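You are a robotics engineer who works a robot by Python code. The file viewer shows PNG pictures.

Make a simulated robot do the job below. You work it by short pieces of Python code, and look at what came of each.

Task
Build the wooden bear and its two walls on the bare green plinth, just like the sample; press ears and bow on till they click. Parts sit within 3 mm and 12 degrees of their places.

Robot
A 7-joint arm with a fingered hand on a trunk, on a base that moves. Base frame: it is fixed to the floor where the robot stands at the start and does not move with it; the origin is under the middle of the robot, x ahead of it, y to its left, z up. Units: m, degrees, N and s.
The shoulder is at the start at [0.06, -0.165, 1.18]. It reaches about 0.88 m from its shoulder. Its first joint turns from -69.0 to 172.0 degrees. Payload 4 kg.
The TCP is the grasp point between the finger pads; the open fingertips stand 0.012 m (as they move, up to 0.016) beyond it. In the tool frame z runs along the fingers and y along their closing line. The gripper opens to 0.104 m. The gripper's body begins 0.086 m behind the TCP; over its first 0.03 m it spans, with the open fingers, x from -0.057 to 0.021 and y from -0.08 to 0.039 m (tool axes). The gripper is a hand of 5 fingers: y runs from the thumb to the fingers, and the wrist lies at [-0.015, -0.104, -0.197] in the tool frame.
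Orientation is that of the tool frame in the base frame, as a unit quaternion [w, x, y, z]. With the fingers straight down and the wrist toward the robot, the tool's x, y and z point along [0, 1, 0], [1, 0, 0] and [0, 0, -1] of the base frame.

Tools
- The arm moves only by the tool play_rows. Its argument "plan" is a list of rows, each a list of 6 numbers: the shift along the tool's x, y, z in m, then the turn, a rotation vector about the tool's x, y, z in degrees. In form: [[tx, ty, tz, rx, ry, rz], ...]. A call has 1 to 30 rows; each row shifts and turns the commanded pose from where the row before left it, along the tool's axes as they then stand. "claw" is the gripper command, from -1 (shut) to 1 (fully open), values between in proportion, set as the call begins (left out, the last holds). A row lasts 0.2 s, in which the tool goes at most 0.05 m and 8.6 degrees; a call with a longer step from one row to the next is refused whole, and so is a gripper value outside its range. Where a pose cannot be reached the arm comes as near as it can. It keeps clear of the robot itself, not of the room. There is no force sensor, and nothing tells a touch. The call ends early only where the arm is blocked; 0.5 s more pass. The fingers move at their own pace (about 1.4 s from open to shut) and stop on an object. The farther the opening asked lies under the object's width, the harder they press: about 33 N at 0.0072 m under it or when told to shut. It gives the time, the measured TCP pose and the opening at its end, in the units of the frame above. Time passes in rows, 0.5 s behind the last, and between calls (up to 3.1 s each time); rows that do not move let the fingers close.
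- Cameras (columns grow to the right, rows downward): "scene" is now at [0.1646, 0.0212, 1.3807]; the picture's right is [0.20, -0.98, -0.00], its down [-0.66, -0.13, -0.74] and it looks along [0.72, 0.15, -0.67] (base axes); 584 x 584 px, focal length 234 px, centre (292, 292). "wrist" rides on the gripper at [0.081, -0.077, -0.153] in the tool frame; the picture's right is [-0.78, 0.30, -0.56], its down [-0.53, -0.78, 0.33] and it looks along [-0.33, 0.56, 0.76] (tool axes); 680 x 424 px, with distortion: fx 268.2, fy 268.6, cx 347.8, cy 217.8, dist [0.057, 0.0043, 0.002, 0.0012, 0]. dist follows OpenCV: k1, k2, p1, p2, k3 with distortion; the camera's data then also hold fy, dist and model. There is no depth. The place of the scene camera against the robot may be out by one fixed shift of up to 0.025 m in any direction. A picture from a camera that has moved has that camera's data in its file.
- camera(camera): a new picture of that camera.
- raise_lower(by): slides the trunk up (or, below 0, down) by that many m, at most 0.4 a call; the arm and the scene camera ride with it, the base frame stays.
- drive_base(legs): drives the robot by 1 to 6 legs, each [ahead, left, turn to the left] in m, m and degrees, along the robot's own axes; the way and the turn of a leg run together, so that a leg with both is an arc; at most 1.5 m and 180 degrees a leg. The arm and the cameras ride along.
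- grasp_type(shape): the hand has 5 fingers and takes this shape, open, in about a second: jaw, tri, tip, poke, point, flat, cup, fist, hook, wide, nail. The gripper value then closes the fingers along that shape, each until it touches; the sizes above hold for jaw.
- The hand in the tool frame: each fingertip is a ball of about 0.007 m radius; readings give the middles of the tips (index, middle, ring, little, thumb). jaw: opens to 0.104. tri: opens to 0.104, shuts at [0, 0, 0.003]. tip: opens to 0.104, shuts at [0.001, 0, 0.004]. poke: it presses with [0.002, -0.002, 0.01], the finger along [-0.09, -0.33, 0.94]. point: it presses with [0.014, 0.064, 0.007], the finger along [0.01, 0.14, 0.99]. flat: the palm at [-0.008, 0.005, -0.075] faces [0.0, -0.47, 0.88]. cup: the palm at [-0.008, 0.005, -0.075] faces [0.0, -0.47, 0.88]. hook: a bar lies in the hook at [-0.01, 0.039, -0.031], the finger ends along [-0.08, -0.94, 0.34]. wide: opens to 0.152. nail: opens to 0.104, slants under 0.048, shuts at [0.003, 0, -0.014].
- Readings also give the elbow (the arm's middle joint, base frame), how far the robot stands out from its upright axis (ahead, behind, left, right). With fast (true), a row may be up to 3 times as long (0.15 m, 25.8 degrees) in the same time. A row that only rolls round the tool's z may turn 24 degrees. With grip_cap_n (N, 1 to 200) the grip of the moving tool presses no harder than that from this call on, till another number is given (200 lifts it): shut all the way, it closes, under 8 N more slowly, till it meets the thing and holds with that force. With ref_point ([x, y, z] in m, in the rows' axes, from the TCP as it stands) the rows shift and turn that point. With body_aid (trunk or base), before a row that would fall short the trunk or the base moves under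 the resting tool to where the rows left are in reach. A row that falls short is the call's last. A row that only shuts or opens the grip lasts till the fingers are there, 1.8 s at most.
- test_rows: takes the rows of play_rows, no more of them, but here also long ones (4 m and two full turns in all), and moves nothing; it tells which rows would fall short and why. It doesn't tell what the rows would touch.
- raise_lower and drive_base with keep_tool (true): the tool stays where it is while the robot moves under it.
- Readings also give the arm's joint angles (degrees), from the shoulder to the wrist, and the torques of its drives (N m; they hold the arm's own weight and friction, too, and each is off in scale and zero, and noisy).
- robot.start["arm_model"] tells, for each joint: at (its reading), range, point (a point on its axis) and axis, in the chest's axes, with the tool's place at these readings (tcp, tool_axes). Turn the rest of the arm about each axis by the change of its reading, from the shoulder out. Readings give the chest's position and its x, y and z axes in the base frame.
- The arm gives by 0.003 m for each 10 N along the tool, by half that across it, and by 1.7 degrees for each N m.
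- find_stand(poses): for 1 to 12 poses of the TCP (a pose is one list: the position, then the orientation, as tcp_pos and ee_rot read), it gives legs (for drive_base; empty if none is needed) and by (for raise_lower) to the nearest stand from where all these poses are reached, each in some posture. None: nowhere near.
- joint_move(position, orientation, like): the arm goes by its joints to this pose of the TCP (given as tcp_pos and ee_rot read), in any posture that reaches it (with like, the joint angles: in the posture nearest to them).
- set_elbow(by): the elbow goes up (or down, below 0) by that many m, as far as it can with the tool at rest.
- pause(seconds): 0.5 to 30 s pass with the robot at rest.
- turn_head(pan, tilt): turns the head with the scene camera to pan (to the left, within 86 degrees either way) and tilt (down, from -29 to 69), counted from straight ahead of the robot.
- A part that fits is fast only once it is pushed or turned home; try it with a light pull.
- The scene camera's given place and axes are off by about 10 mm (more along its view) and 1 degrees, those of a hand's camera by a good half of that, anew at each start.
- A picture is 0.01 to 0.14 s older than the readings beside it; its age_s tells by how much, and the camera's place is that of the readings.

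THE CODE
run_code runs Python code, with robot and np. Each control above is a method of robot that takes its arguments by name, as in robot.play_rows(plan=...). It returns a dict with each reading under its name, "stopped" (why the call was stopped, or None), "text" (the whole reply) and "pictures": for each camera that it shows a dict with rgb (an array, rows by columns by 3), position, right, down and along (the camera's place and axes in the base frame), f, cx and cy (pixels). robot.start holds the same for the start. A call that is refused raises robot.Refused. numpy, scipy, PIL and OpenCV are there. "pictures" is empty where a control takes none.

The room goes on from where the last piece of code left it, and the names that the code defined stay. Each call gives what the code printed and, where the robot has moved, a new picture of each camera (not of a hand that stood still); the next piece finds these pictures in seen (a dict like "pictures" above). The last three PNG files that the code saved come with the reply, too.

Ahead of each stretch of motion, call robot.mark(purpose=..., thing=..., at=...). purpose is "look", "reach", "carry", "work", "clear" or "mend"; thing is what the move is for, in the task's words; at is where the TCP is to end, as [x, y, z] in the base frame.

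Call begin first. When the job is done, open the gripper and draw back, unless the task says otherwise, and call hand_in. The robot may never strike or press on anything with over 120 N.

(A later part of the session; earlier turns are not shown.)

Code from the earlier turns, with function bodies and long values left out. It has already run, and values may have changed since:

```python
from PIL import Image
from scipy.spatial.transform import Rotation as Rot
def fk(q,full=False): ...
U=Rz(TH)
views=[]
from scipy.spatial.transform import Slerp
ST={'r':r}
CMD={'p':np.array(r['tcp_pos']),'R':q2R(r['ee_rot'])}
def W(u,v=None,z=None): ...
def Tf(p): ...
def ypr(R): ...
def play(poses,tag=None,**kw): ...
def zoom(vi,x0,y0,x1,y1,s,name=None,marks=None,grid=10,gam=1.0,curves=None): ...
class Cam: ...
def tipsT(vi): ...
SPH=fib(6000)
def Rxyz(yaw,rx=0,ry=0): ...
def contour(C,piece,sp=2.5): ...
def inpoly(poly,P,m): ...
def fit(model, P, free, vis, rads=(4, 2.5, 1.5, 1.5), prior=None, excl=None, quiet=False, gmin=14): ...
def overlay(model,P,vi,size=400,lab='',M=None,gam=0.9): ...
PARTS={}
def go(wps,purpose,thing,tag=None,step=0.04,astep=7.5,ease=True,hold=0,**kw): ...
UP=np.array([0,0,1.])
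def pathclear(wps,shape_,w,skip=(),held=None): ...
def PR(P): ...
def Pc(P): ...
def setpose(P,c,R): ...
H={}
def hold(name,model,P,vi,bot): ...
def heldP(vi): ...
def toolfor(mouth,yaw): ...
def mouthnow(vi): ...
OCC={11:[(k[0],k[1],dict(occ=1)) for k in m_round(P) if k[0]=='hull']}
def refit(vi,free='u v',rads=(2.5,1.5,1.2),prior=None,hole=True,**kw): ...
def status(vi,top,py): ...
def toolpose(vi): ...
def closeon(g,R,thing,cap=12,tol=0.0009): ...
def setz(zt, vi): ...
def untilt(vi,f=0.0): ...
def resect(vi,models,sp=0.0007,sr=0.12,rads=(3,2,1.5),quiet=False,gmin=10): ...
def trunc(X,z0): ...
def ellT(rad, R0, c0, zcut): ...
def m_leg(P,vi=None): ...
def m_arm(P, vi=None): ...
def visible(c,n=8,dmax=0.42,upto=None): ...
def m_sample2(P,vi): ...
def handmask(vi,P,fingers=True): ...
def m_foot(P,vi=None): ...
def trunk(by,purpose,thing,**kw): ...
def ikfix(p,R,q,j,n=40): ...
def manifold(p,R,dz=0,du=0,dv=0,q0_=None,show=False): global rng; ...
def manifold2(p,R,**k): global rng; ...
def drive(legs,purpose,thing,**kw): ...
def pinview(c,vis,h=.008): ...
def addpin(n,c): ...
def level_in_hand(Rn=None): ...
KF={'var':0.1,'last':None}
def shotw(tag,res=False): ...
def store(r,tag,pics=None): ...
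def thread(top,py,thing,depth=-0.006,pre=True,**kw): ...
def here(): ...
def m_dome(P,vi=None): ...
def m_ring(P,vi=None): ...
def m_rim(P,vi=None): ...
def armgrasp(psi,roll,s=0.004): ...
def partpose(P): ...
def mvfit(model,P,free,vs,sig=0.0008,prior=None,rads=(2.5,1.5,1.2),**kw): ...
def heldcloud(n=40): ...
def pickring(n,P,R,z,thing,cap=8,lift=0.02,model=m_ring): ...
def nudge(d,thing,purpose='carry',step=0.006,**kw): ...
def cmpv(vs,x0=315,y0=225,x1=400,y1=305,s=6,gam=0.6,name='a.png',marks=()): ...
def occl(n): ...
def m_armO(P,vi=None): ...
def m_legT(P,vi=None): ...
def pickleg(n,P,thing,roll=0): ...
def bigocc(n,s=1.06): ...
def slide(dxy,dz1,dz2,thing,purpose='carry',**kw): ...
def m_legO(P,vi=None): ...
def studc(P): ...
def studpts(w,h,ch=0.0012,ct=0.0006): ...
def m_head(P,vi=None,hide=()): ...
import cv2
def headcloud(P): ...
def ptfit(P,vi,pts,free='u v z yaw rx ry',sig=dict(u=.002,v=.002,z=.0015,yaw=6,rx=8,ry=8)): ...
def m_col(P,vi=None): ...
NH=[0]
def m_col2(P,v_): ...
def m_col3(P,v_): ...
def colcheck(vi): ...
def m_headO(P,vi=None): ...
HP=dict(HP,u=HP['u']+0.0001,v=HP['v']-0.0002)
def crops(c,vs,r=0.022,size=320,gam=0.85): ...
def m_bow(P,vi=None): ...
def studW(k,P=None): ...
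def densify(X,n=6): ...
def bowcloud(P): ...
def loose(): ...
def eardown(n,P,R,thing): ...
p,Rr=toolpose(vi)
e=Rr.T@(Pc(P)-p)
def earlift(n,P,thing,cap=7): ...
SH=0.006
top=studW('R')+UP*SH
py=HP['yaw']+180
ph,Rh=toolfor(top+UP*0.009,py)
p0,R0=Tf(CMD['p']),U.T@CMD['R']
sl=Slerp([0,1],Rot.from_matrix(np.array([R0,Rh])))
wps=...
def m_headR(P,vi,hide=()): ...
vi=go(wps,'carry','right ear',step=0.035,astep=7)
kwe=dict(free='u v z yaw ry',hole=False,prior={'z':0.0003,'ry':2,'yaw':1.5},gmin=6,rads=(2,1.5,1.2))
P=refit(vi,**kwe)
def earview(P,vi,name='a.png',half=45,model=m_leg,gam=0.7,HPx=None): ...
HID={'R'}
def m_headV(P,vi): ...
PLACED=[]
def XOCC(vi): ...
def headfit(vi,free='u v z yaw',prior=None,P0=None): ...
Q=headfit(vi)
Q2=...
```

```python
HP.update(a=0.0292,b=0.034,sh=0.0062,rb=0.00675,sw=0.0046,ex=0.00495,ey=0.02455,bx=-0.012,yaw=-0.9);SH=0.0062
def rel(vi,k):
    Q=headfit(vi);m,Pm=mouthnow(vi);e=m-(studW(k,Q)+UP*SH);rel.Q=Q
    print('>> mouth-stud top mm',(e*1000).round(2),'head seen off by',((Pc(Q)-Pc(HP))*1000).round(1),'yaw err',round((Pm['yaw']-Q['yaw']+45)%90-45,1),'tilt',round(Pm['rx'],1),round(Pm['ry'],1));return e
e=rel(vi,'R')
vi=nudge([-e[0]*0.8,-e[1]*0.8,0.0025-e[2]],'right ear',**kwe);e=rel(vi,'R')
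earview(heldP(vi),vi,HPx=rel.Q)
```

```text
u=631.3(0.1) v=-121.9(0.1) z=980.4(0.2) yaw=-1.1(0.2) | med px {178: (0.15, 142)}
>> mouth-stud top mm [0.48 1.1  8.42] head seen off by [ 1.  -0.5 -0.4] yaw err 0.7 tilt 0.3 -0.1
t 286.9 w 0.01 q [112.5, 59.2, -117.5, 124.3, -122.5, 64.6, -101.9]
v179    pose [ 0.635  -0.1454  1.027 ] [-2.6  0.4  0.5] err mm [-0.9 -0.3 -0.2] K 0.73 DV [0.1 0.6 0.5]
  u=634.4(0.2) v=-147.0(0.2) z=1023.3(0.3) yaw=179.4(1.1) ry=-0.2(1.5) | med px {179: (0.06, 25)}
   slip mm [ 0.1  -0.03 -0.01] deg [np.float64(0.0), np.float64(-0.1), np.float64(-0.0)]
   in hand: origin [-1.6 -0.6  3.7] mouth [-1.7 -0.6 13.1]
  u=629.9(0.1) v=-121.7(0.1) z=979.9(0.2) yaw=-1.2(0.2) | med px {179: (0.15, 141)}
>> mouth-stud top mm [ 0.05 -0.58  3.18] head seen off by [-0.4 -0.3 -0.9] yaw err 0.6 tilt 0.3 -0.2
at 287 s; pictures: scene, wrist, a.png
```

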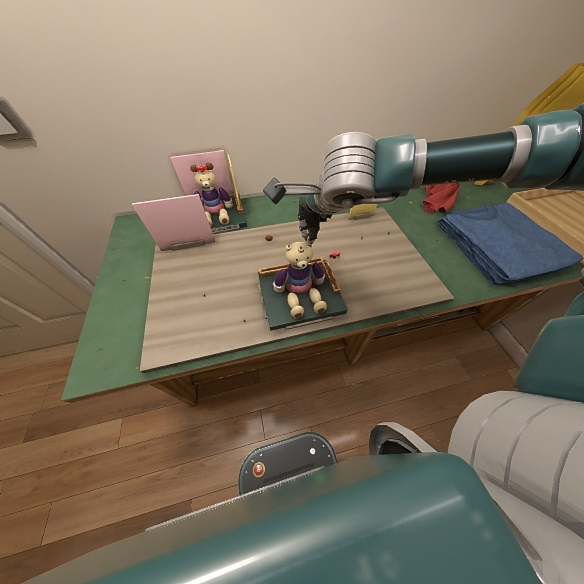

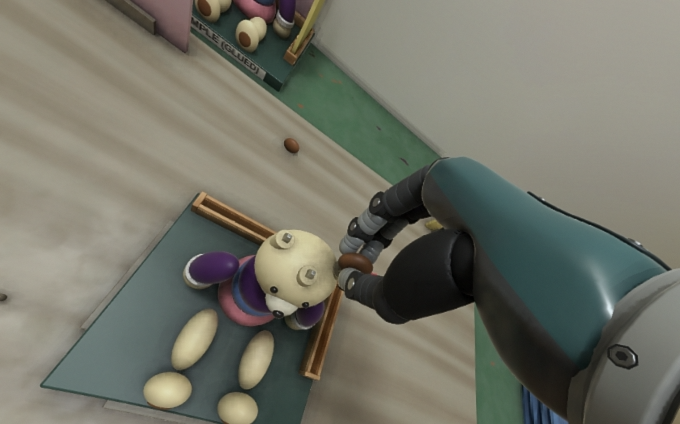

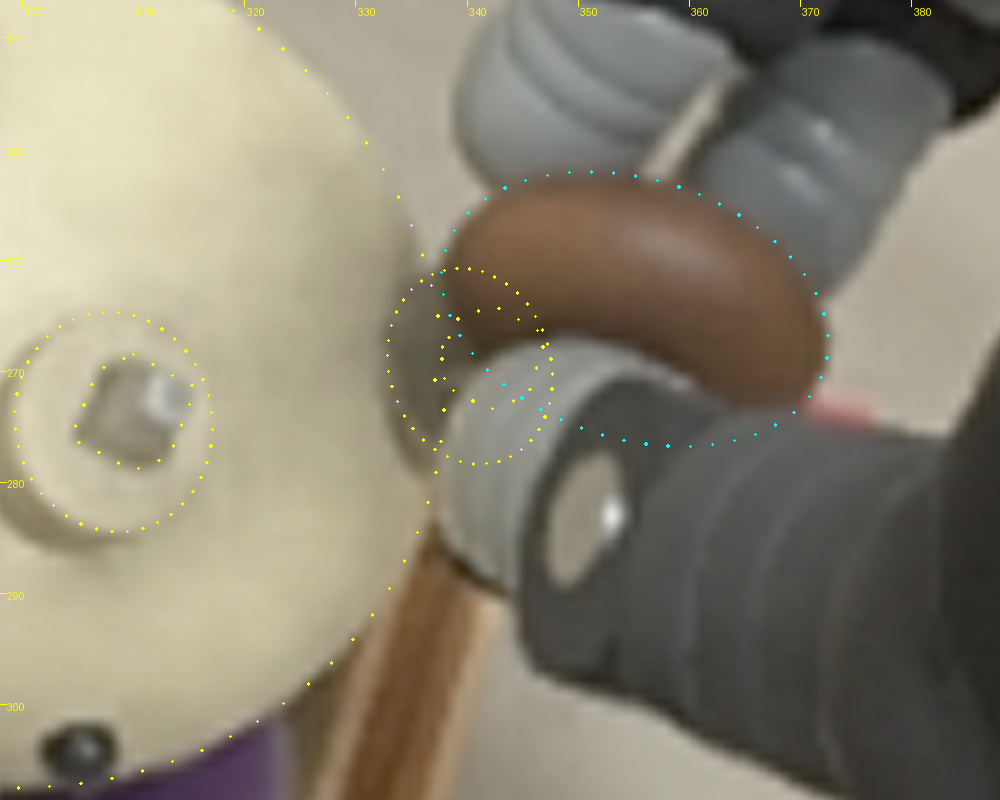

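```python
vref=vi;c0=H['c'].copy()
vi=slide([0,0.0003],-0.0015,-0.0065,'right ear',**kwe);e=rel(vi,'R')
cmpv([vref,vi],x0=320,y0=235,x1=390,y1=295,s=9,gam=0.7)
print(ST['r']['fingertips'],ST['r']['width'],ST['r']['joint torques'],views[vref]['r']['joint torques'])
```

```text
t 287.9 w 0.01 q [111.6, 59.0, -117.7, 124.3, -123.6, 64.3, -101.2]
v180    pose [ 0.6344 -0.1447  1.0203] [-2.6  0.4  0.4] err mm [-0.8  0.3 -0.2] K 0.44 DV [0.2 0.  0.2]
  u=633.6(0.2) v=-146.2(0.2) z=1016.6(0.3) yaw=179.5(1.1) ry=1.1(1.8) | med px {180: (0.09, 25)}
   slip mm [-0.19  0.07  0.03] deg [np.float64(0.0), np.float64(1.3), np.float64(0.1)]
   in hand: origin [-1.6 -0.8  3.7] mouth [-1.6 -1.  13.1]
  u=629.6(0.1) v=-121.8(0.1) z=979.7(0.2) yaw=-2.0(0.2) | med px {180: (0.15, 142)}
>> mouth-stud top mm [-0.24  0.33 -3.25] head seen off by [-0.7 -0.4 -1.1] yaw err 1.5 tilt 0.3 1.1
[[0.0092, 0.0085, 0.0038], [-0.009, 0.0116, 0.0035], [-0.0249, -0.0051, -0.0655], [-0.0375, -0.0052, -0.0696], [-0.0001, -0.0126, 0.0014]] 0.01 [12.27, -3.0, 6.32, -0.41, -0.68, -0.32, 0.07] [12.01, -3.3, 6.33, -0.76, -0.69, -0.25, 0.05]
at 288 s; pictures: scene, wrist, a.png
```

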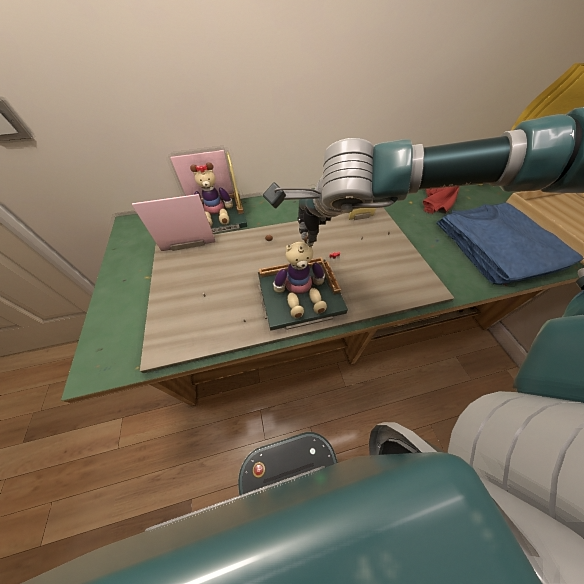

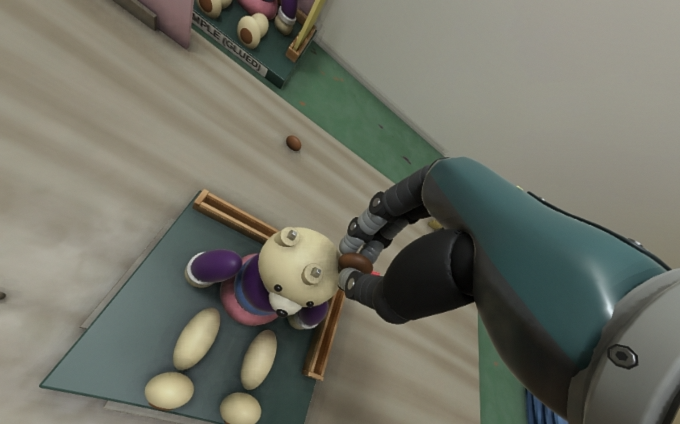

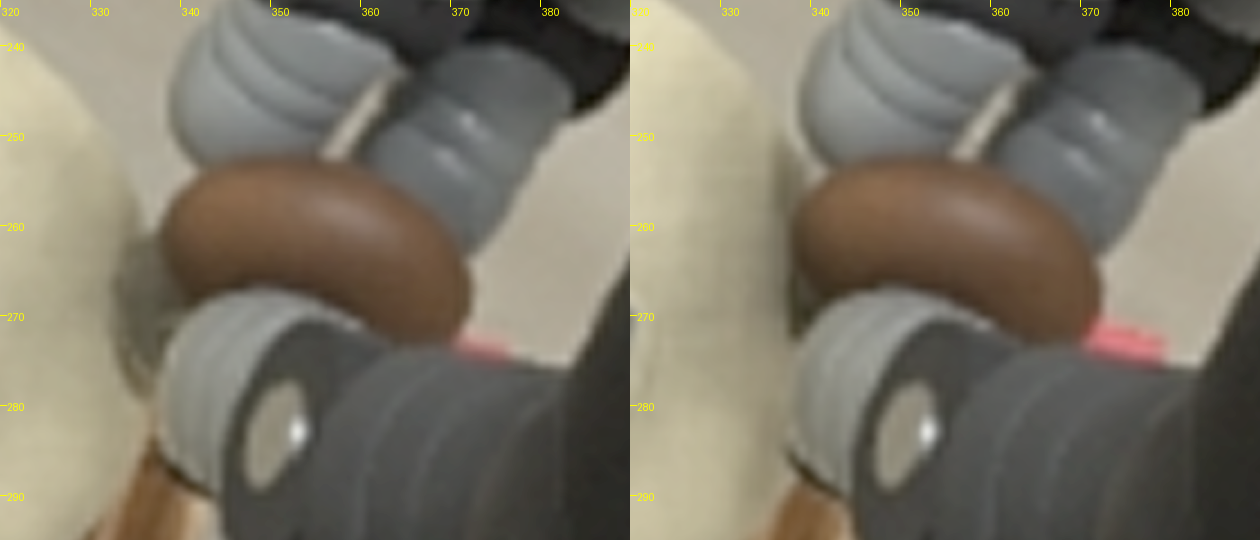

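```python
def press(d,thing,cap=None,step=0.0015,pre=2,purpose='work',dxy=(0,0),kw=None,hold_=1):
    p0,R0=Tf(CMD['p']),U.T@CMD['R'];n=int(np.ceil(abs(d)/step))
    L=[(W(p0),U@R0)]*pre+[(W(p0+np.r_[dxy,-d]*(i+1)/n),U@R0) for i in range(n)];L+=[L[-1]]*hold_
    robot.mark(purpose=purpose,thing=thing,at=[float(x) for x in L[-1][0]])
    k=dict(claw=-1,grip_cap_n=cap) if cap else {}
    r=play(L,**k);c,Rc=CMD['p'].copy(),CMD['R'].copy();var=KF['var'];vi=shotw(thing+' pressed')
    CMD['p'],CMD['R']=c,Rc;KF['var']=var;KF['last']=(c.copy(),Rc.copy())   # the arm gives under load: keep the commanded pose
    print('   give mm',((toolpose(vi)[0]-Tf(c))*1000).round(1),'reading',((Tf(r['tcp_pos'])-Tf(c))*1000).round(1),r['joint torques'],r['width'],r['fingertips'][0],r['fingertips'][1],r['fingertips'][4]);return vi
vi=press(0.007,'right ear',cap=22)
P=refit(vi,free='u v z',hole=False,prior={'u':0.001,'v':0.001,'z':0.003},gmin=6,rads=(3,2,1.2));e=rel(vi,'R')
cmpv([vref,vi],x0=320,y0=235,x1=390,y1=295,s=9,gam=0.7)
```

```text
t 289.8 w 0.0065 q [110.9, 59.0, -117.8, 124.1, -124.6, 63.9, -100.8]
v181    pose [ 0.6351 -0.1451  1.0169] [-2.6  0.6  0.4] err mm [ 0.3 -0.2  3.5] K 0.33 DV [-0.   0.5  0.5]
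   give mm [ 0.3 -0.2  3.5] reading [0.4 0.7 4.8] [9.47, -3.36, 4.53, 0.46, -0.11, -0.23, 0.05] 0.0065 [0.0098, 0.0075, 0.0041] [-0.0082, 0.0112, 0.0039] [-0.0001, -0.0112, 0.0024]
  u=634.7(0.4) v=-146.7(0.4) z=1014.3(0.7) | med px {181: (0.07, 24)}
   slip mm [ 0.35 -0.11  1.13] deg [np.float64(0.0), np.float64(0.0), np.float64(0.0)]
   in hand: origin [-1.7 -0.4  2.5] mouth [-1.7 -0.6 11.9]
  u=630.1(0.1) v=-121.9(0.1) z=981.0(0.3) yaw=-1.7(0.2) | med px {181: (0.24, 138)}
>> mouth-stud top mm [ 0.25 -0.13 -6.79] head seen off by [-0.2 -0.5  0.1] yaw err 1.3 tilt 0.3 0.8
at 290 s; pictures: scene, wrist, a.png
```

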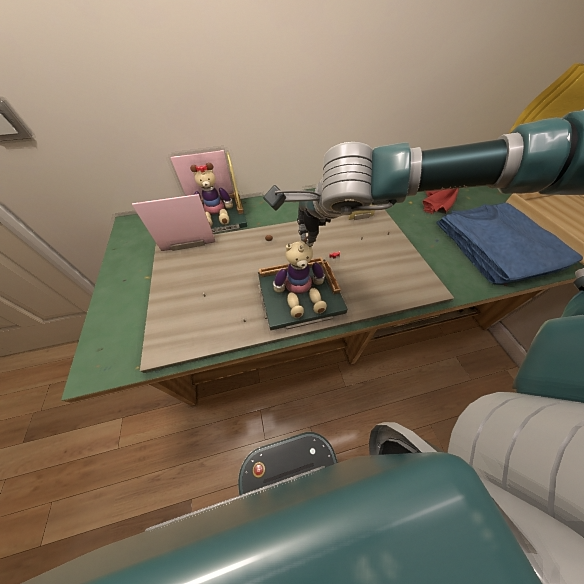

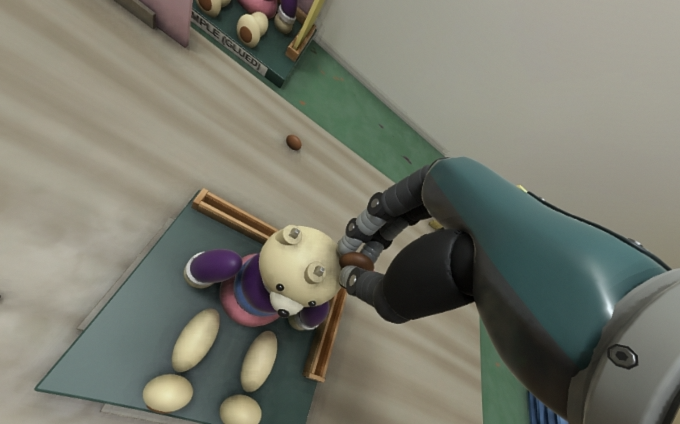

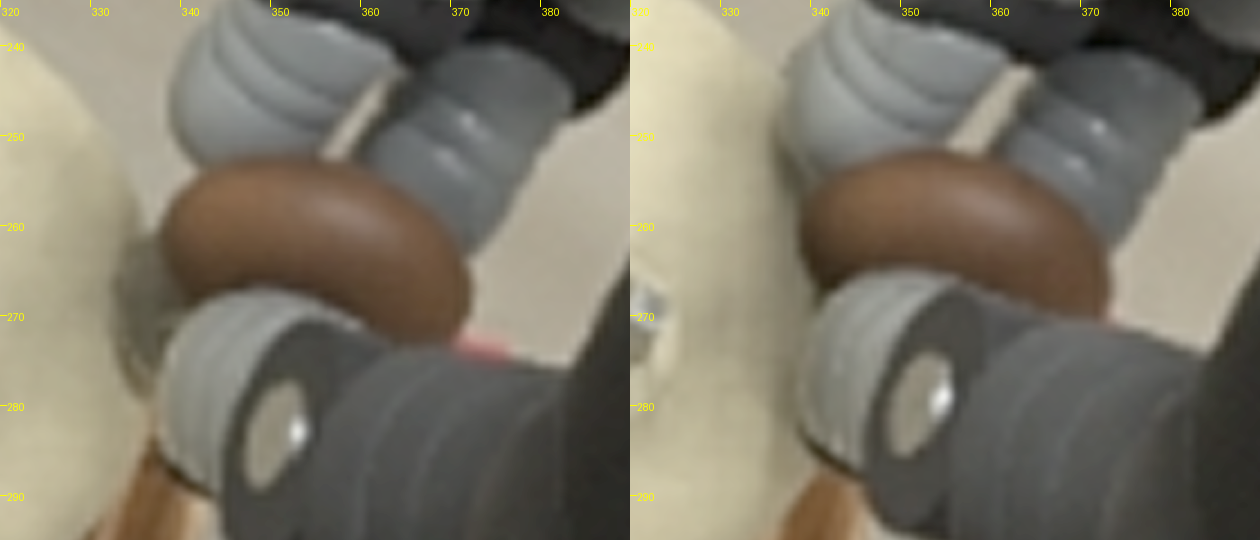

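```python
def force(r1,r0):
    T_,P_,A_=fk(r1['joint angles'],True);Cc=np.array(r1['chest axes']).T
    Jv=np.cross(A_,T_[:3,3]-P_)@Cc.T;dt=np.array(r1['joint torques'])-np.array(r0['joint torques'])
    w=1/np.array([.5,.5,.4,.4,.12,.12,.1]);F=np.linalg.lstsq(Jv*w[:,None],-dt*w,rcond=None)[0];return (U.T@F).round(1)
print('force on the hand',force(views[181]['r'],views[180]['r']),force(views[180]['r'],views[179]['r']))
vi=press(0.003,'right ear',cap=30,pre=1)
print('force on the hand',force(ST['r'],views[180]['r']))
P=refit(vi,free='u v z',hole=False,prior={'u':0.0005,'v':0.0005,'z':0.003},gmin=6,rads=(3,2,1.2));e=rel(vi,'R')
cmpv([181,vi],x0=300,y0=235,x1=390,y1=295,s=9,gam=0.7)
```

```text
force on the hand [ 0.7 -0.7  5.1] [ 0.5 -0.2 -0.6]
t 290.7 w 0.0065 q [110.6, 58.9, -117.8, 124.1, -125.0, 63.8, -100.5]
v182    pose [ 0.6351 -0.1439  1.0157] [-2.6  0.8  0.4] err mm [0.2 1.  5.3] K 0.34 DV [-0.   0.2  0.2]
   give mm [0.2 1.  5.3] reading [0.9 0.9 5. ] [7.46, -3.09, 2.89, -0.12, 0.33, -0.16, -0.09] 0.0065 [0.0065, 0.009, 0.0044] [-0.0096, 0.0098, 0.004] [-0.0003, -0.0104, 0.0013]
force on the hand [-0.  -0.7 10.2]
  u=634.5(0.4) v=-147.8(0.4) z=1013.3(0.7) | med px {182: (0.07, 23)}
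   slip mm [-0.11 -2.31  0.17] deg [np.float64(0.0), np.float64(0.0), np.float64(0.0)]
   in hand: origin [-4.  -0.4  2.3] mouth [-4.  -0.7 11.7]
  u=630.0(0.1) v=-122.0(0.1) z=980.3(0.3) yaw=-2.1(0.3) | med px {182: (0.26, 132)}
>> mouth-stud top mm [ 0.32 -1.06 -7.13] head seen off by [-0.2 -0.6 -0.6] yaw err 1.7 tilt 0.3 0.6
at 291 s; pictures: scene, wrist, a.png
```

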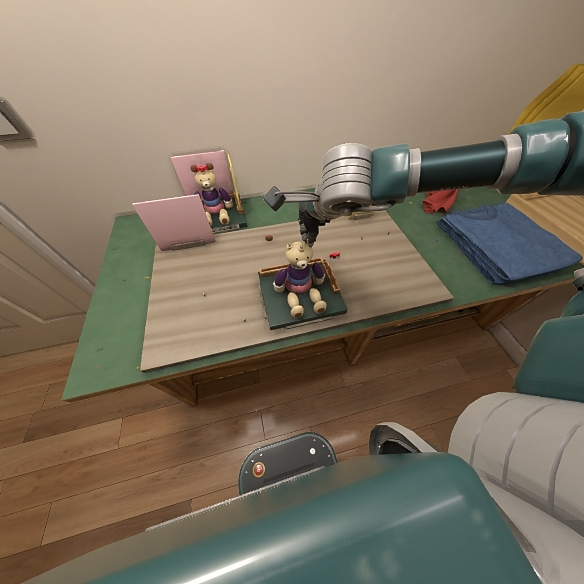

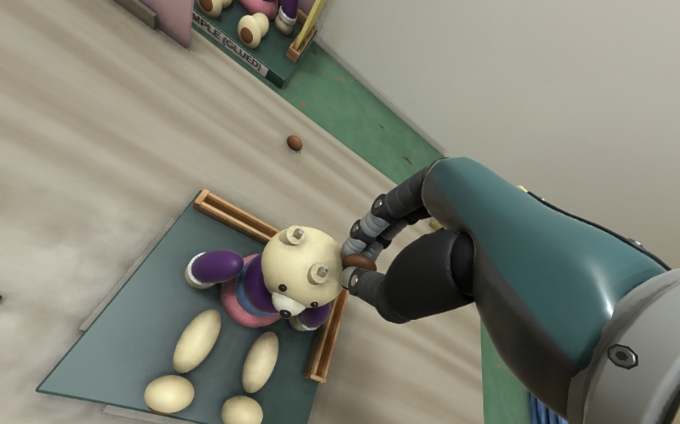

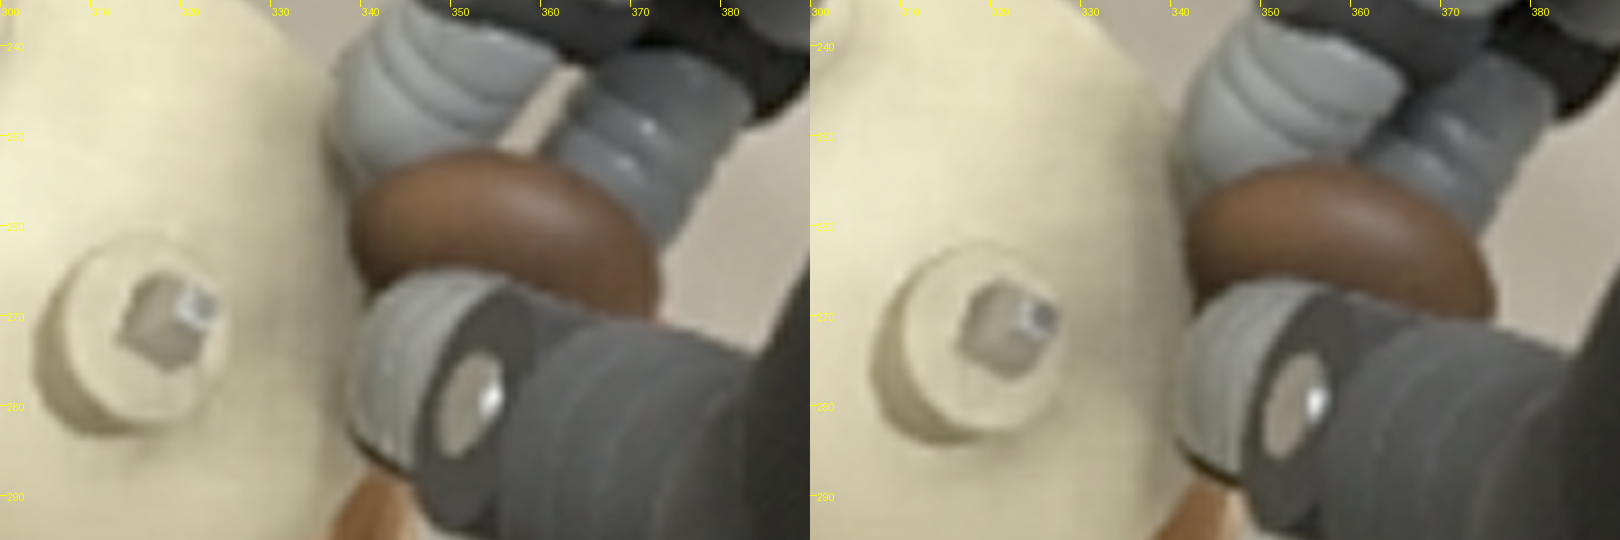

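```python
vpress=vi
vi=press(-0.0088,'right ear',cap=8,pre=0,step=0.002)
print('force on the hand',force(ST['r'],views[180]['r']))
P=refit(vi,free='u v z',hole=False,prior={'u':0.001,'v':0.001,'z':0.003},gmin=6,rads=(3,2,1.2))
Q=headfit(vi,prior={'z':0.003,'u':0.0007,'v':0.0007,'yaw':1.5});m,_=mouthnow(vi);print('ear foot - boss',((m-studW('R',Q))*1000).round(1),'head',((Pc(Q)-Pc(HP))*1000).round(1))
cmpv([vpress,vi],x0=300,y0=235,x1=390,y1=295,s=9,gam=0.7)
```

```text
t 292.4 w 0.0075 q [111.3, 59.3, -117.4, 124.3, -123.8, 64.3, -101.4]
v183    pose [ 0.635  -0.1455  1.0207] [-2.6  0.3  0.5] err mm [ 0.1 -0.7  1.5] K 0.33 DV [-0.1  0.6  0.5]
   give mm [ 0.1 -0.7  1.5] reading [ 0.1 -0.1  2.5] [12.96, -2.42, 6.54, -0.67, -0.72, -0.03, 0.01] 0.0075 [0.0079, 0.0086, 0.004] [-0.0096, 0.0098, 0.004] [0.0009, -0.013, 0.0029]
force on the hand [ 1.1  1.5 -1.9]
  u=634.9(0.8) v=-148.7(0.7) z=1015.1(1.3) | med px {183: (0.27, 22)}
   slip mm [ 0.46  0.73 -3.17] deg [np.float64(0.0), np.float64(0.0), np.float64(0.0)]
   in hand: origin [-3.3 -0.   5.5] mouth [-3.3 -0.2 14.9]
  u=630.0(0.1) v=-122.1(0.1) z=981.1(0.3) yaw=-4.9(0.2) | med px {183: (0.21, 142)}
ear foot - boss [ 1.9 -1.7  0.1] head [-0.3 -0.7  0.3]
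at 292 s; pictures: scene, wrist, a.png
```

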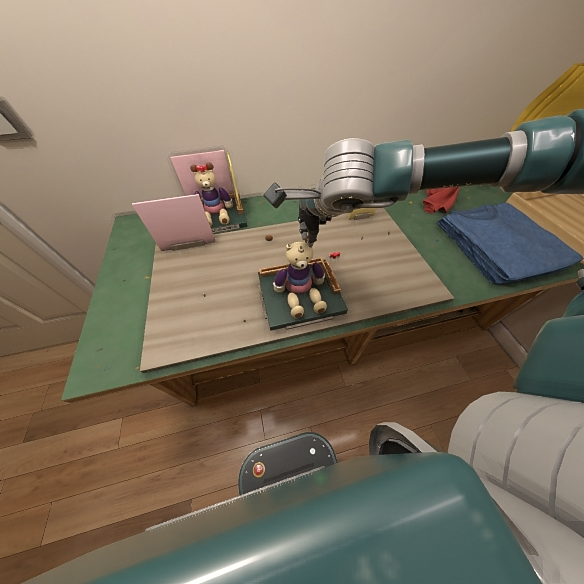

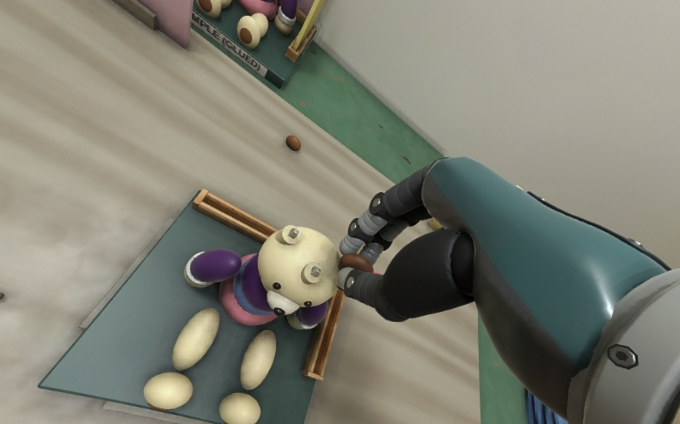

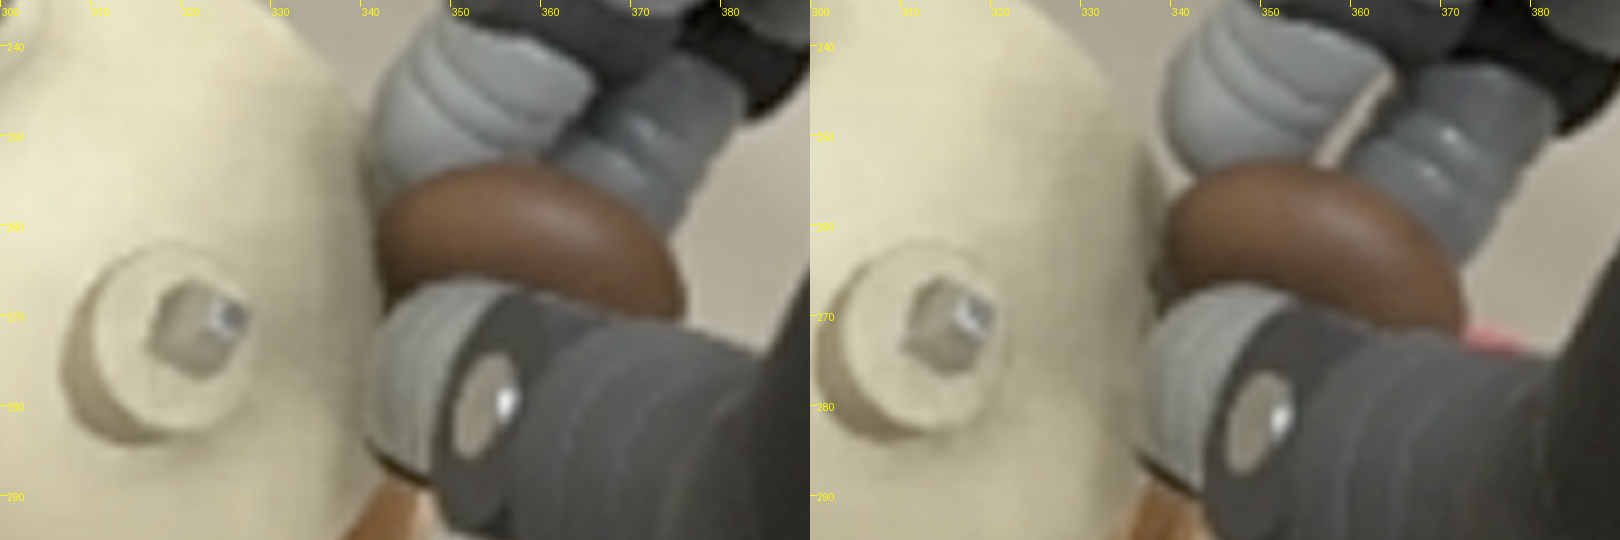

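```python
def earon(Q,k,dz=0,yaw=None):
    P=dict(PARTS['earR']);R=PR(Q);return setpose(dict(P,yaw=Q['yaw']),studW(k,Q)+R@[0,0,P['zb']+dz],R)
def outline(pcs,vi,sp=2):
    C=Cam(vi);o=[]
    for pc in pcs:
        if pc[2].get('occ'): continue
        i0,i1,f,N,_=contour(C,pc,sp);o.append(C(pc[1][i0]*(1-f[:,None])+pc[1][i1]*f[:,None]))
    return np.concatenate(o)
ims=[];HQ={}
for v in (180,181,182,183):
    Q=fit(m_headV,HP,'u v z yaw rx ry',[v],rads=(2.5,1.5,1.2),gmin=8,prior={'z':0.001,'u':0.001,'v':0.001,'yaw':3,'rx':2,'ry':2});HQ[v]=Q
    def me(P,vi): return m_leg(earon(Q,'R',P['dz']))
    print(v);fit(me,{'dz':0.001},'dz',[v],rads=(3,2,1.5),gmin=6)
    ims.append(zoom(v,295,235,385,295,9,marks=[(outline(m_leg(earon(Q,'R')),v),'cyan'),(outline(m_head(Q),v),'yellow')],gam=0.7))
w,h=ims[0].size;I=Image.new('RGB',(2*w,2*h))
for i,m in enumerate(ims): I.paste(m,((i%2)*w,(i//2)*h))
I.save('a.png')
```

```text
u=629.6(0.1) v=-121.8(0.1) z=979.7(0.3) yaw=-2.0(0.2) rx=-0.1(0.2) ry=-0.2(0.1) | med px {180: (0.14, 142)}
180
  dz=2.8(0.2) | med px {180: (0.09, 26)}
  u=629.8(0.1) v=-121.6(0.1) z=980.5(0.2) yaw=-1.8(0.2) rx=1.1(0.1) ry=0.8(0.1) | med px {181: (0.15, 140)}
181
  dz=0.4(0.1) | med px {181: (0.13, 23)}
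  u=629.8(0.1) v=-121.8(0.1) z=980.3(0.2) yaw=-2.2(0.2) rx=2.1(0.1) ry=0.8(0.1) | med px {182: (0.15, 140)}
182
  dz=0.2(0.1) | med px {182: (0.11, 22)}
  u=630.0(0.1) v=-121.9(0.1) z=980.7(0.2) yaw=-4.8(0.2) rx=1.1(0.2) ry=0.3(0.1) | med px {183: (0.15, 143)}
183
  dz=3.5(0.2) | med px {183: (0.18, 24)}
at 292 s; pictures: a.png
```

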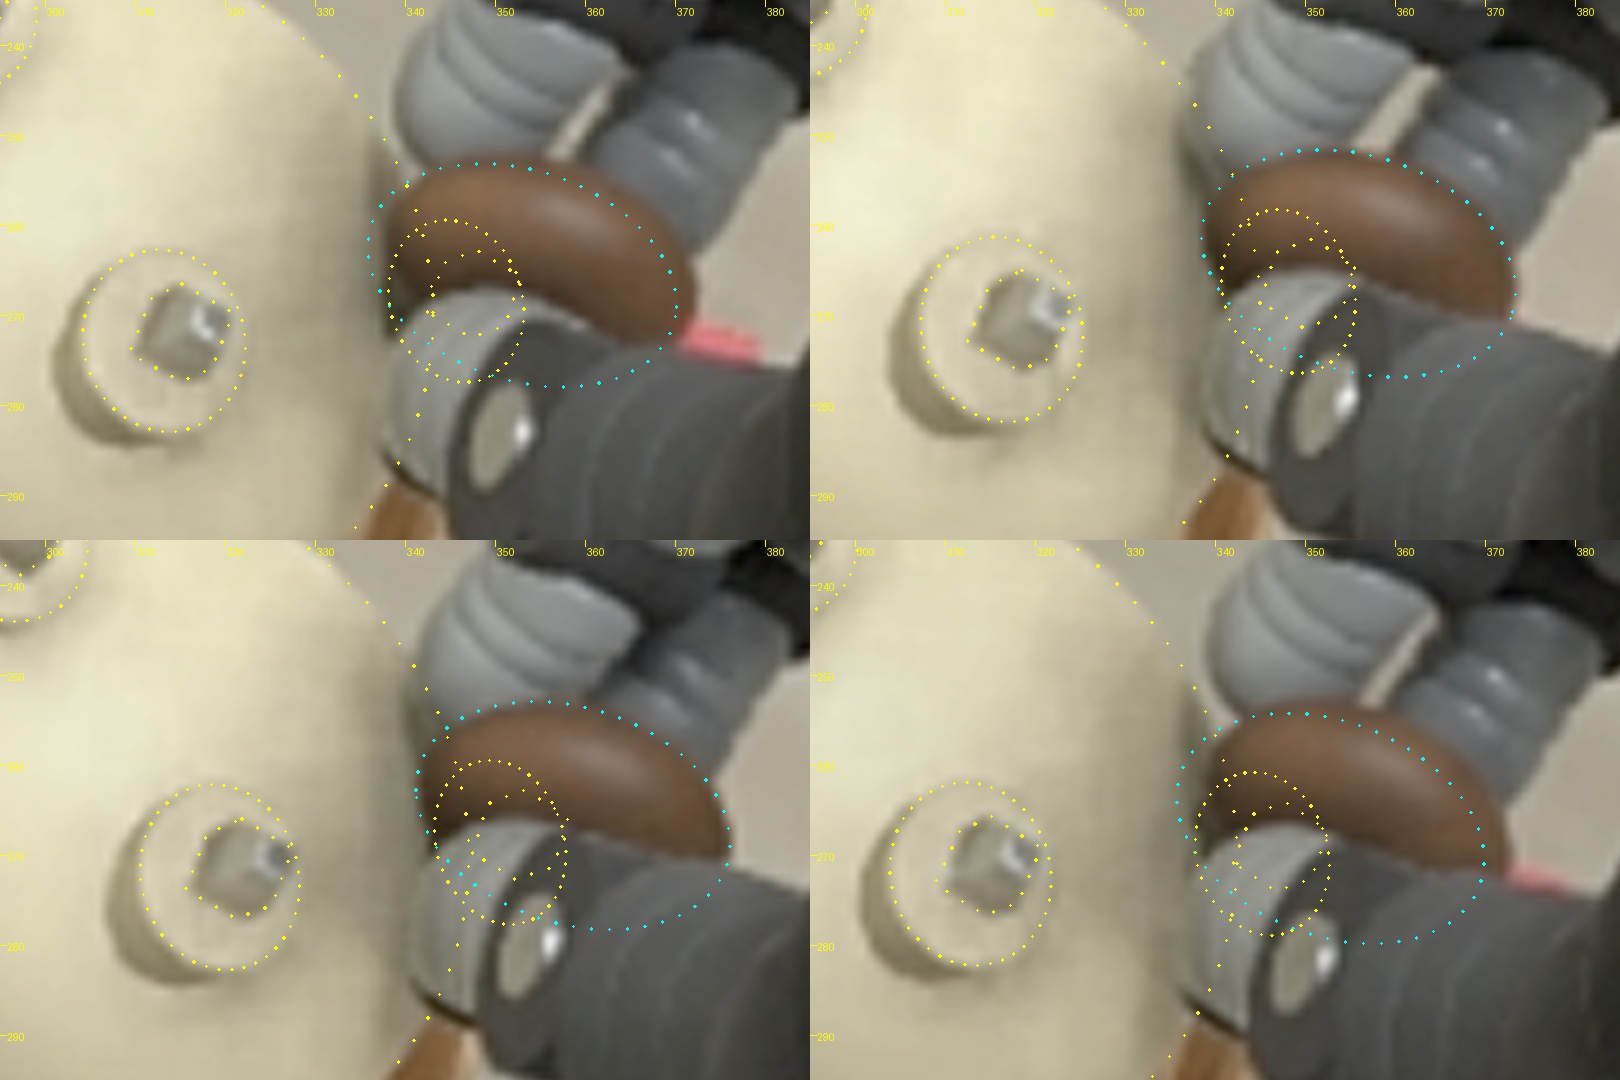

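```python
vi=press(-0.006,'right ear',pre=0,step=0.002,purpose='mend',hold_=0)
P=heldP(vi);P['yaw']=HP['yaw']+180+1;hold('earR',m_leg,P,vi,H['bot']);setz(0.0038,vi)
P=refit(vi,free='u v z yaw ry',hole=False,prior={'z':0.0008,'ry':2,'yaw':3},gmin=6,rads=(3,2,1.5,1.2))
Q=fit(m_headV,HP,'u v z yaw rx ry',[vi],rads=(2.5,1.5,1.2),gmin=8,prior={'z':0.001,'u':0.001,'v':0.001,'yaw':4,'rx':2,'ry':2})
m,Pm=mouthnow(vi);print('mouth-stud top',((m-studW('R',Q)-UP*SH)*1000).round(2),Pm['yaw'],Pm['rx'],Pm['ry'])
earview(P,vi,HPx=Q);print(ST['r']['fingertips'],ST['r']['width'])
```

```text
t 293.6 w 0.0099 q [111.9, 59.5, -117.0, 124.4, -122.8, 64.8, -102.0]
v184    pose [ 0.6356 -0.1461  1.0262] [-2.6  0.4  0.5] err mm [ 0.7 -1.3  0.9] K 0.34 DV [-0.1 -0.1  0.7]
   give mm [ 0.7 -1.3  0.9] reading [ 0.2 -0.9  1.8] [12.11, -3.29, 6.48, -0.63, -0.67, -0.28, 0.03] 0.0099 [0.0084, 0.0074, 0.0043] [-0.0092, 0.0099, 0.0031] [0.0006, -0.0129, 0.0025]
   in hand: origin [-3.3 -0.   5.5] mouth [-3.3 -0.2 14.9]
   in hand [-2.3 -0.9  3.8]
  u=634.3(0.5) v=-149.2(0.4) z=1022.7(0.7) yaw=-187.3(1.9) ry=0.4(1.8) | med px {184: (0.08, 24)}
   slip mm [-0.22 -0.88  0.4 ] deg [np.float64(0.0), np.float64(-0.6), np.float64(-7.4)]
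   in hand: origin [-3.2 -1.1  3.4] mouth [-3.2 -1.2 12.8]
  u=630.8(0.1) v=-121.4(0.1) z=980.1(0.2) yaw=-5.3(0.2) rx=-0.1(0.1) ry=-0.2(0.1) | med px {184: (0.13, 137)}
mouth-stud top [ 0.84 -2.88  2.37] 172.69285879802428 0.3412668500685011 0.364501198049783
[[0.0084, 0.0074, 0.0043], [-0.0092, 0.0099, 0.0031], [-0.0259, -0.0044, -0.0652], [-0.0375, -0.0054, -0.0706], [0.0006, -0.0129, 0.0025]] 0.0099
at 294 s; pictures: scene, wrist, a.png
```

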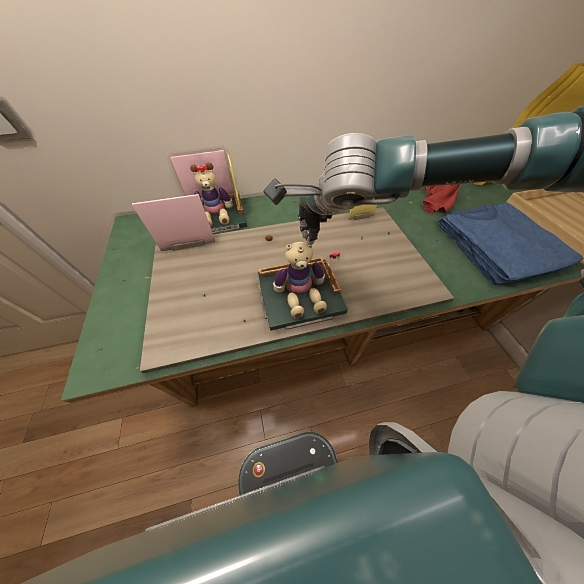

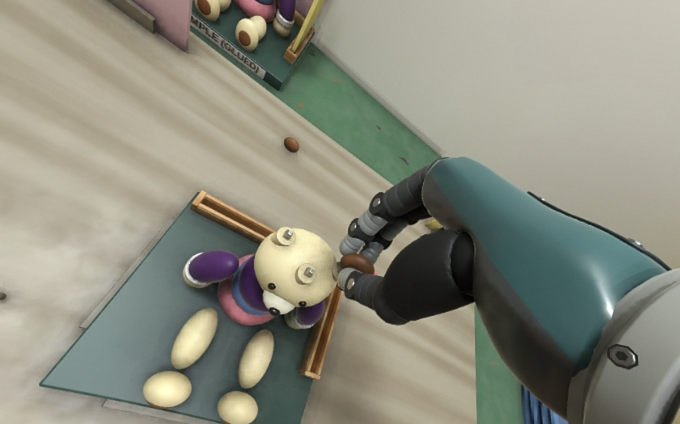

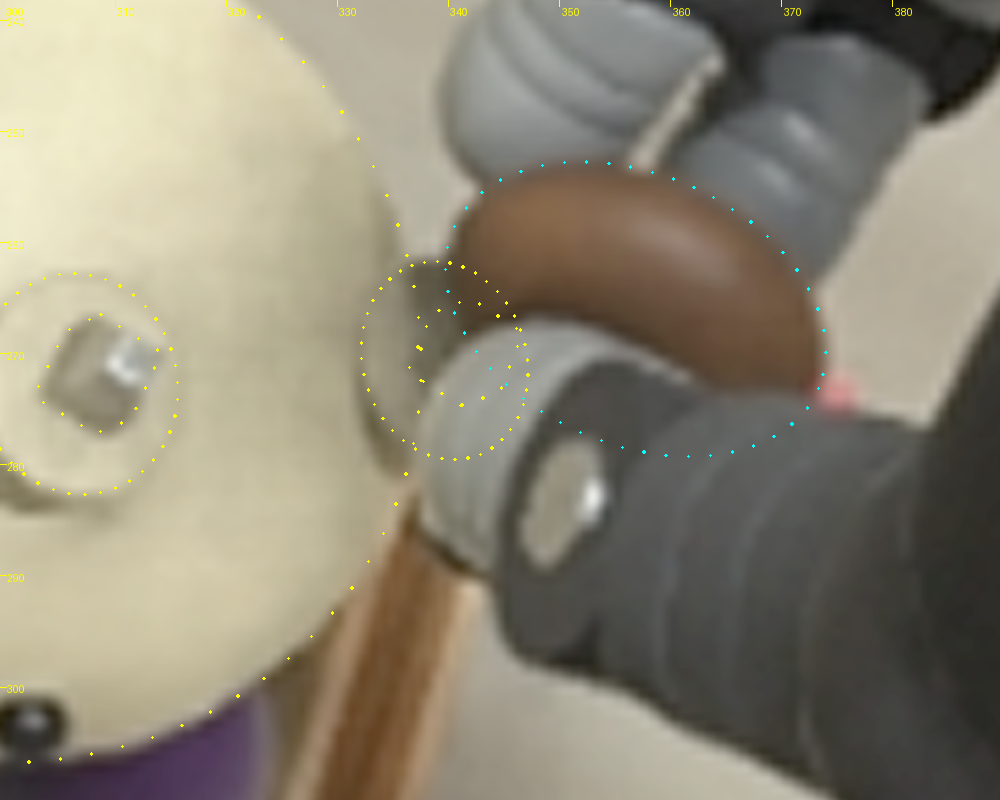

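```python
HP0=dict(HP);HP=dict(HP,yaw=-5.3)
def headfit(vi,free='u v z yaw rx ry',prior=None,P0=None):
    return fit(m_headV,P0 or HP,free,[vi],rads=(2.5,1.5,1.2),gmin=8,prior=prior or {'z':0.0006,'u':0.001,'v':0.001,'yaw':3,'rx':1,'ry':1})
def shiftturn(d,dyaw,thing,purpose='mend',**kw):
    # shift the held part's mouth by d and turn it about the vertical through the mouth
    p0,R0=Tf(CMD['p']),U.T@CMD['R'];m=H['c']+H['R']@H['bot'];R1=Rxyz(dyaw)@R0
    vi=go([(p0+R0@m+np.array(d)-R1@m,R1)],purpose,thing,step=0.006,ease=False);refit(vi,**kw);return vi
vi=shiftturn([-0.0007,0.0025,0],3.0,'right ear',**kwe);e=rel(vi,'R')
earview(heldP(vi),vi,HPx=rel.Q)
```

```text
t 294.2 w 0.0099 q [111.9, 59.8, -117.0, 124.3, -122.2, 63.0, -104.9]
v185    pose [ 0.6346 -0.1427  1.0261] [0.2 0.4 0.4] err mm [ 0.6 -0.4  0.9] K 0.33 DV [-0.1  0.2  0.4]
  u=633.5(0.3) v=-145.9(0.2) z=1022.7(0.3) yaw=175.3(1.2) ry=0.4(1.6) | med px {185: (0.11, 25)}
   slip mm [-0.02 -0.01  0.05] deg [np.float64(0.0), np.float64(-0.1), np.float64(-0.2)]
   in hand: origin [-3.2 -1.1  3.4] mouth [-3.2 -1.2 12.7]
  u=630.8(0.1) v=-121.3(0.1) z=980.3(0.2) yaw=-5.1(0.2) rx=-0.2(0.1) ry=-0.2(0.2) | med px {185: (0.12, 132)}
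>> mouth-stud top mm [-0.03  0.25  2.17] head seen off by [ 0.6  0.1 -0.5] yaw err 0.5 tilt 0.3 0.4
at 294 s; pictures: scene, wrist, a.png
```

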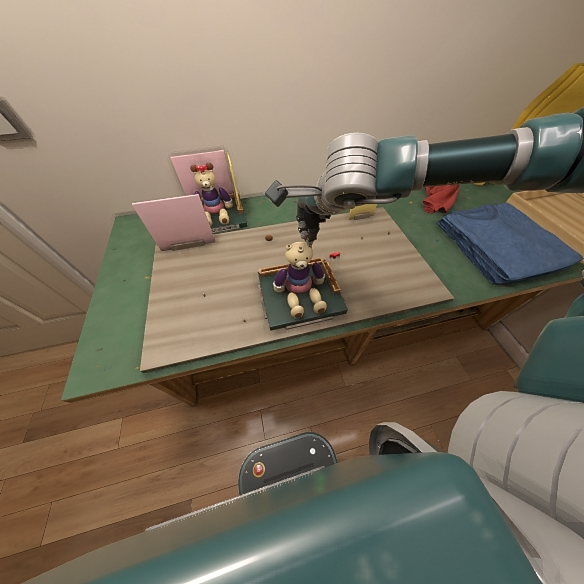

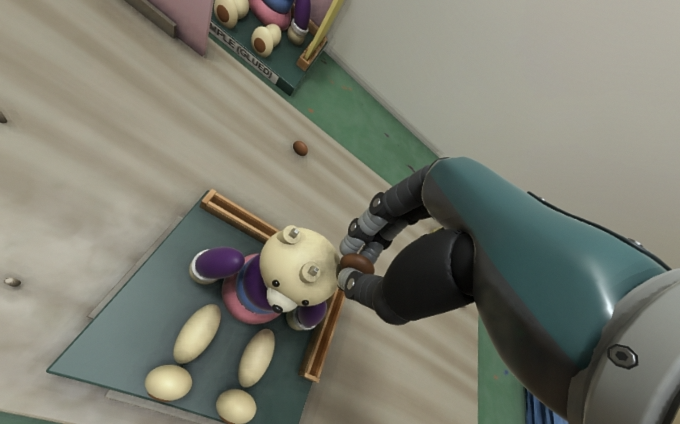

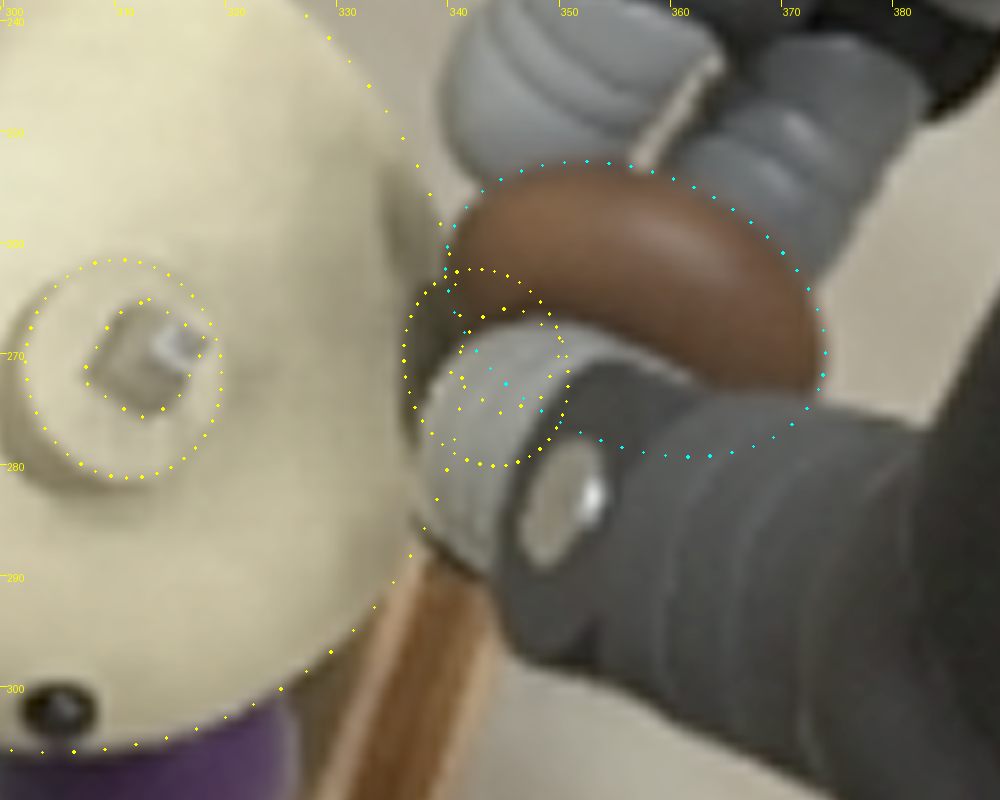

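```python
vref=vi;p0,R0=Tf(CMD['p']),U.T@CMD['R'];cH=np.r_[Pc(HP)[:2],0]
def about(p,R,ang): Z=Rxyz(ang);return W(cH+Z@(p-cH)),U@Z@R
L=[(W(p0+[0,-0.0001,-d]),U@R0) for d in(0.002,0.004,0.0058)]+[about(p0+[0,-0.0001,-d],R0,a) for d,a in((0.0066,1.8),(0.0068,3.6))]
robot.mark(purpose='mend',thing='right ear',at=[float(x) for x in L[-1][0]]);play(L);vi=shotw('right ear')
P=refit(vi,**kwe);HP['yaw']=-2;e=rel(vi,'R')
def eardz(vi,k,Q,lateral=False,tag=''):
    def me(P,vi_): return m_leg(setpose(earon(Q,k),Pc(earon(Q,k,P['dz']))+[P['du'],P['dv'],0],PR(Q)@Rxyz(P['yaw'])))
    F=fit(me,{'dz':0.001,'du':0,'dv':0,'yaw':0},'dz du dv yaw',[vi],rads=(3,2,1.5,1.2),gmin=6,prior={'du':0.0002,'dv':0.0002,'yaw':2});return F
eardz(vi,'R',rel.Q)
cmpv([vref,vi],x0=300,y0=235,x1=390,y1=295,s=9,gam=0.7);print(force(ST['r'],views[vref]['r']))
```

```text
t 295.7 w 0.0099 q [111.2, 60.4, -117.3, 123.7, -122.1, 60.3, -108.9]
v186    pose [ 0.6362 -0.1426  1.0203] [3.8 0.3 0.1] err mm [ 0.6 -0.3  1.6] K 0.28 DV [-0.1  0.3  0.6]
  u=635.3(0.3) v=-145.9(0.2) z=1016.9(0.3) yaw=179.1(1.2) ry=0.9(1.7) | med px {186: (0.05, 25)}
   slip mm [ 0.02 -0.09  0.  ] deg [np.float64(0.0), np.float64(0.4), np.float64(0.2)]
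   in hand: origin [-3.3 -1.1  3.3] mouth [-3.3 -1.3 12.7]
  u=631.1(0.1) v=-121.1(0.1) z=980.5(0.2) yaw=-4.0(0.2) rx=-0.2(0.2) ry=-0.1(0.2) | med px {186: (0.15, 130)}
>> mouth-stud top mm [ 0.84 -0.06 -3.83] head seen off by [ 0.9  0.2 -0.3] yaw err 3.1 tilt -0.0 0.9
  dz=3.6(0.5) du=0.2(0.3) dv=0.4(0.3) yaw=1.0(1.6) | med px {186: (0.07, 24)}
[ 1.4  0.3 -2.1]
at 296 s; pictures: scene, wrist, a.png
```

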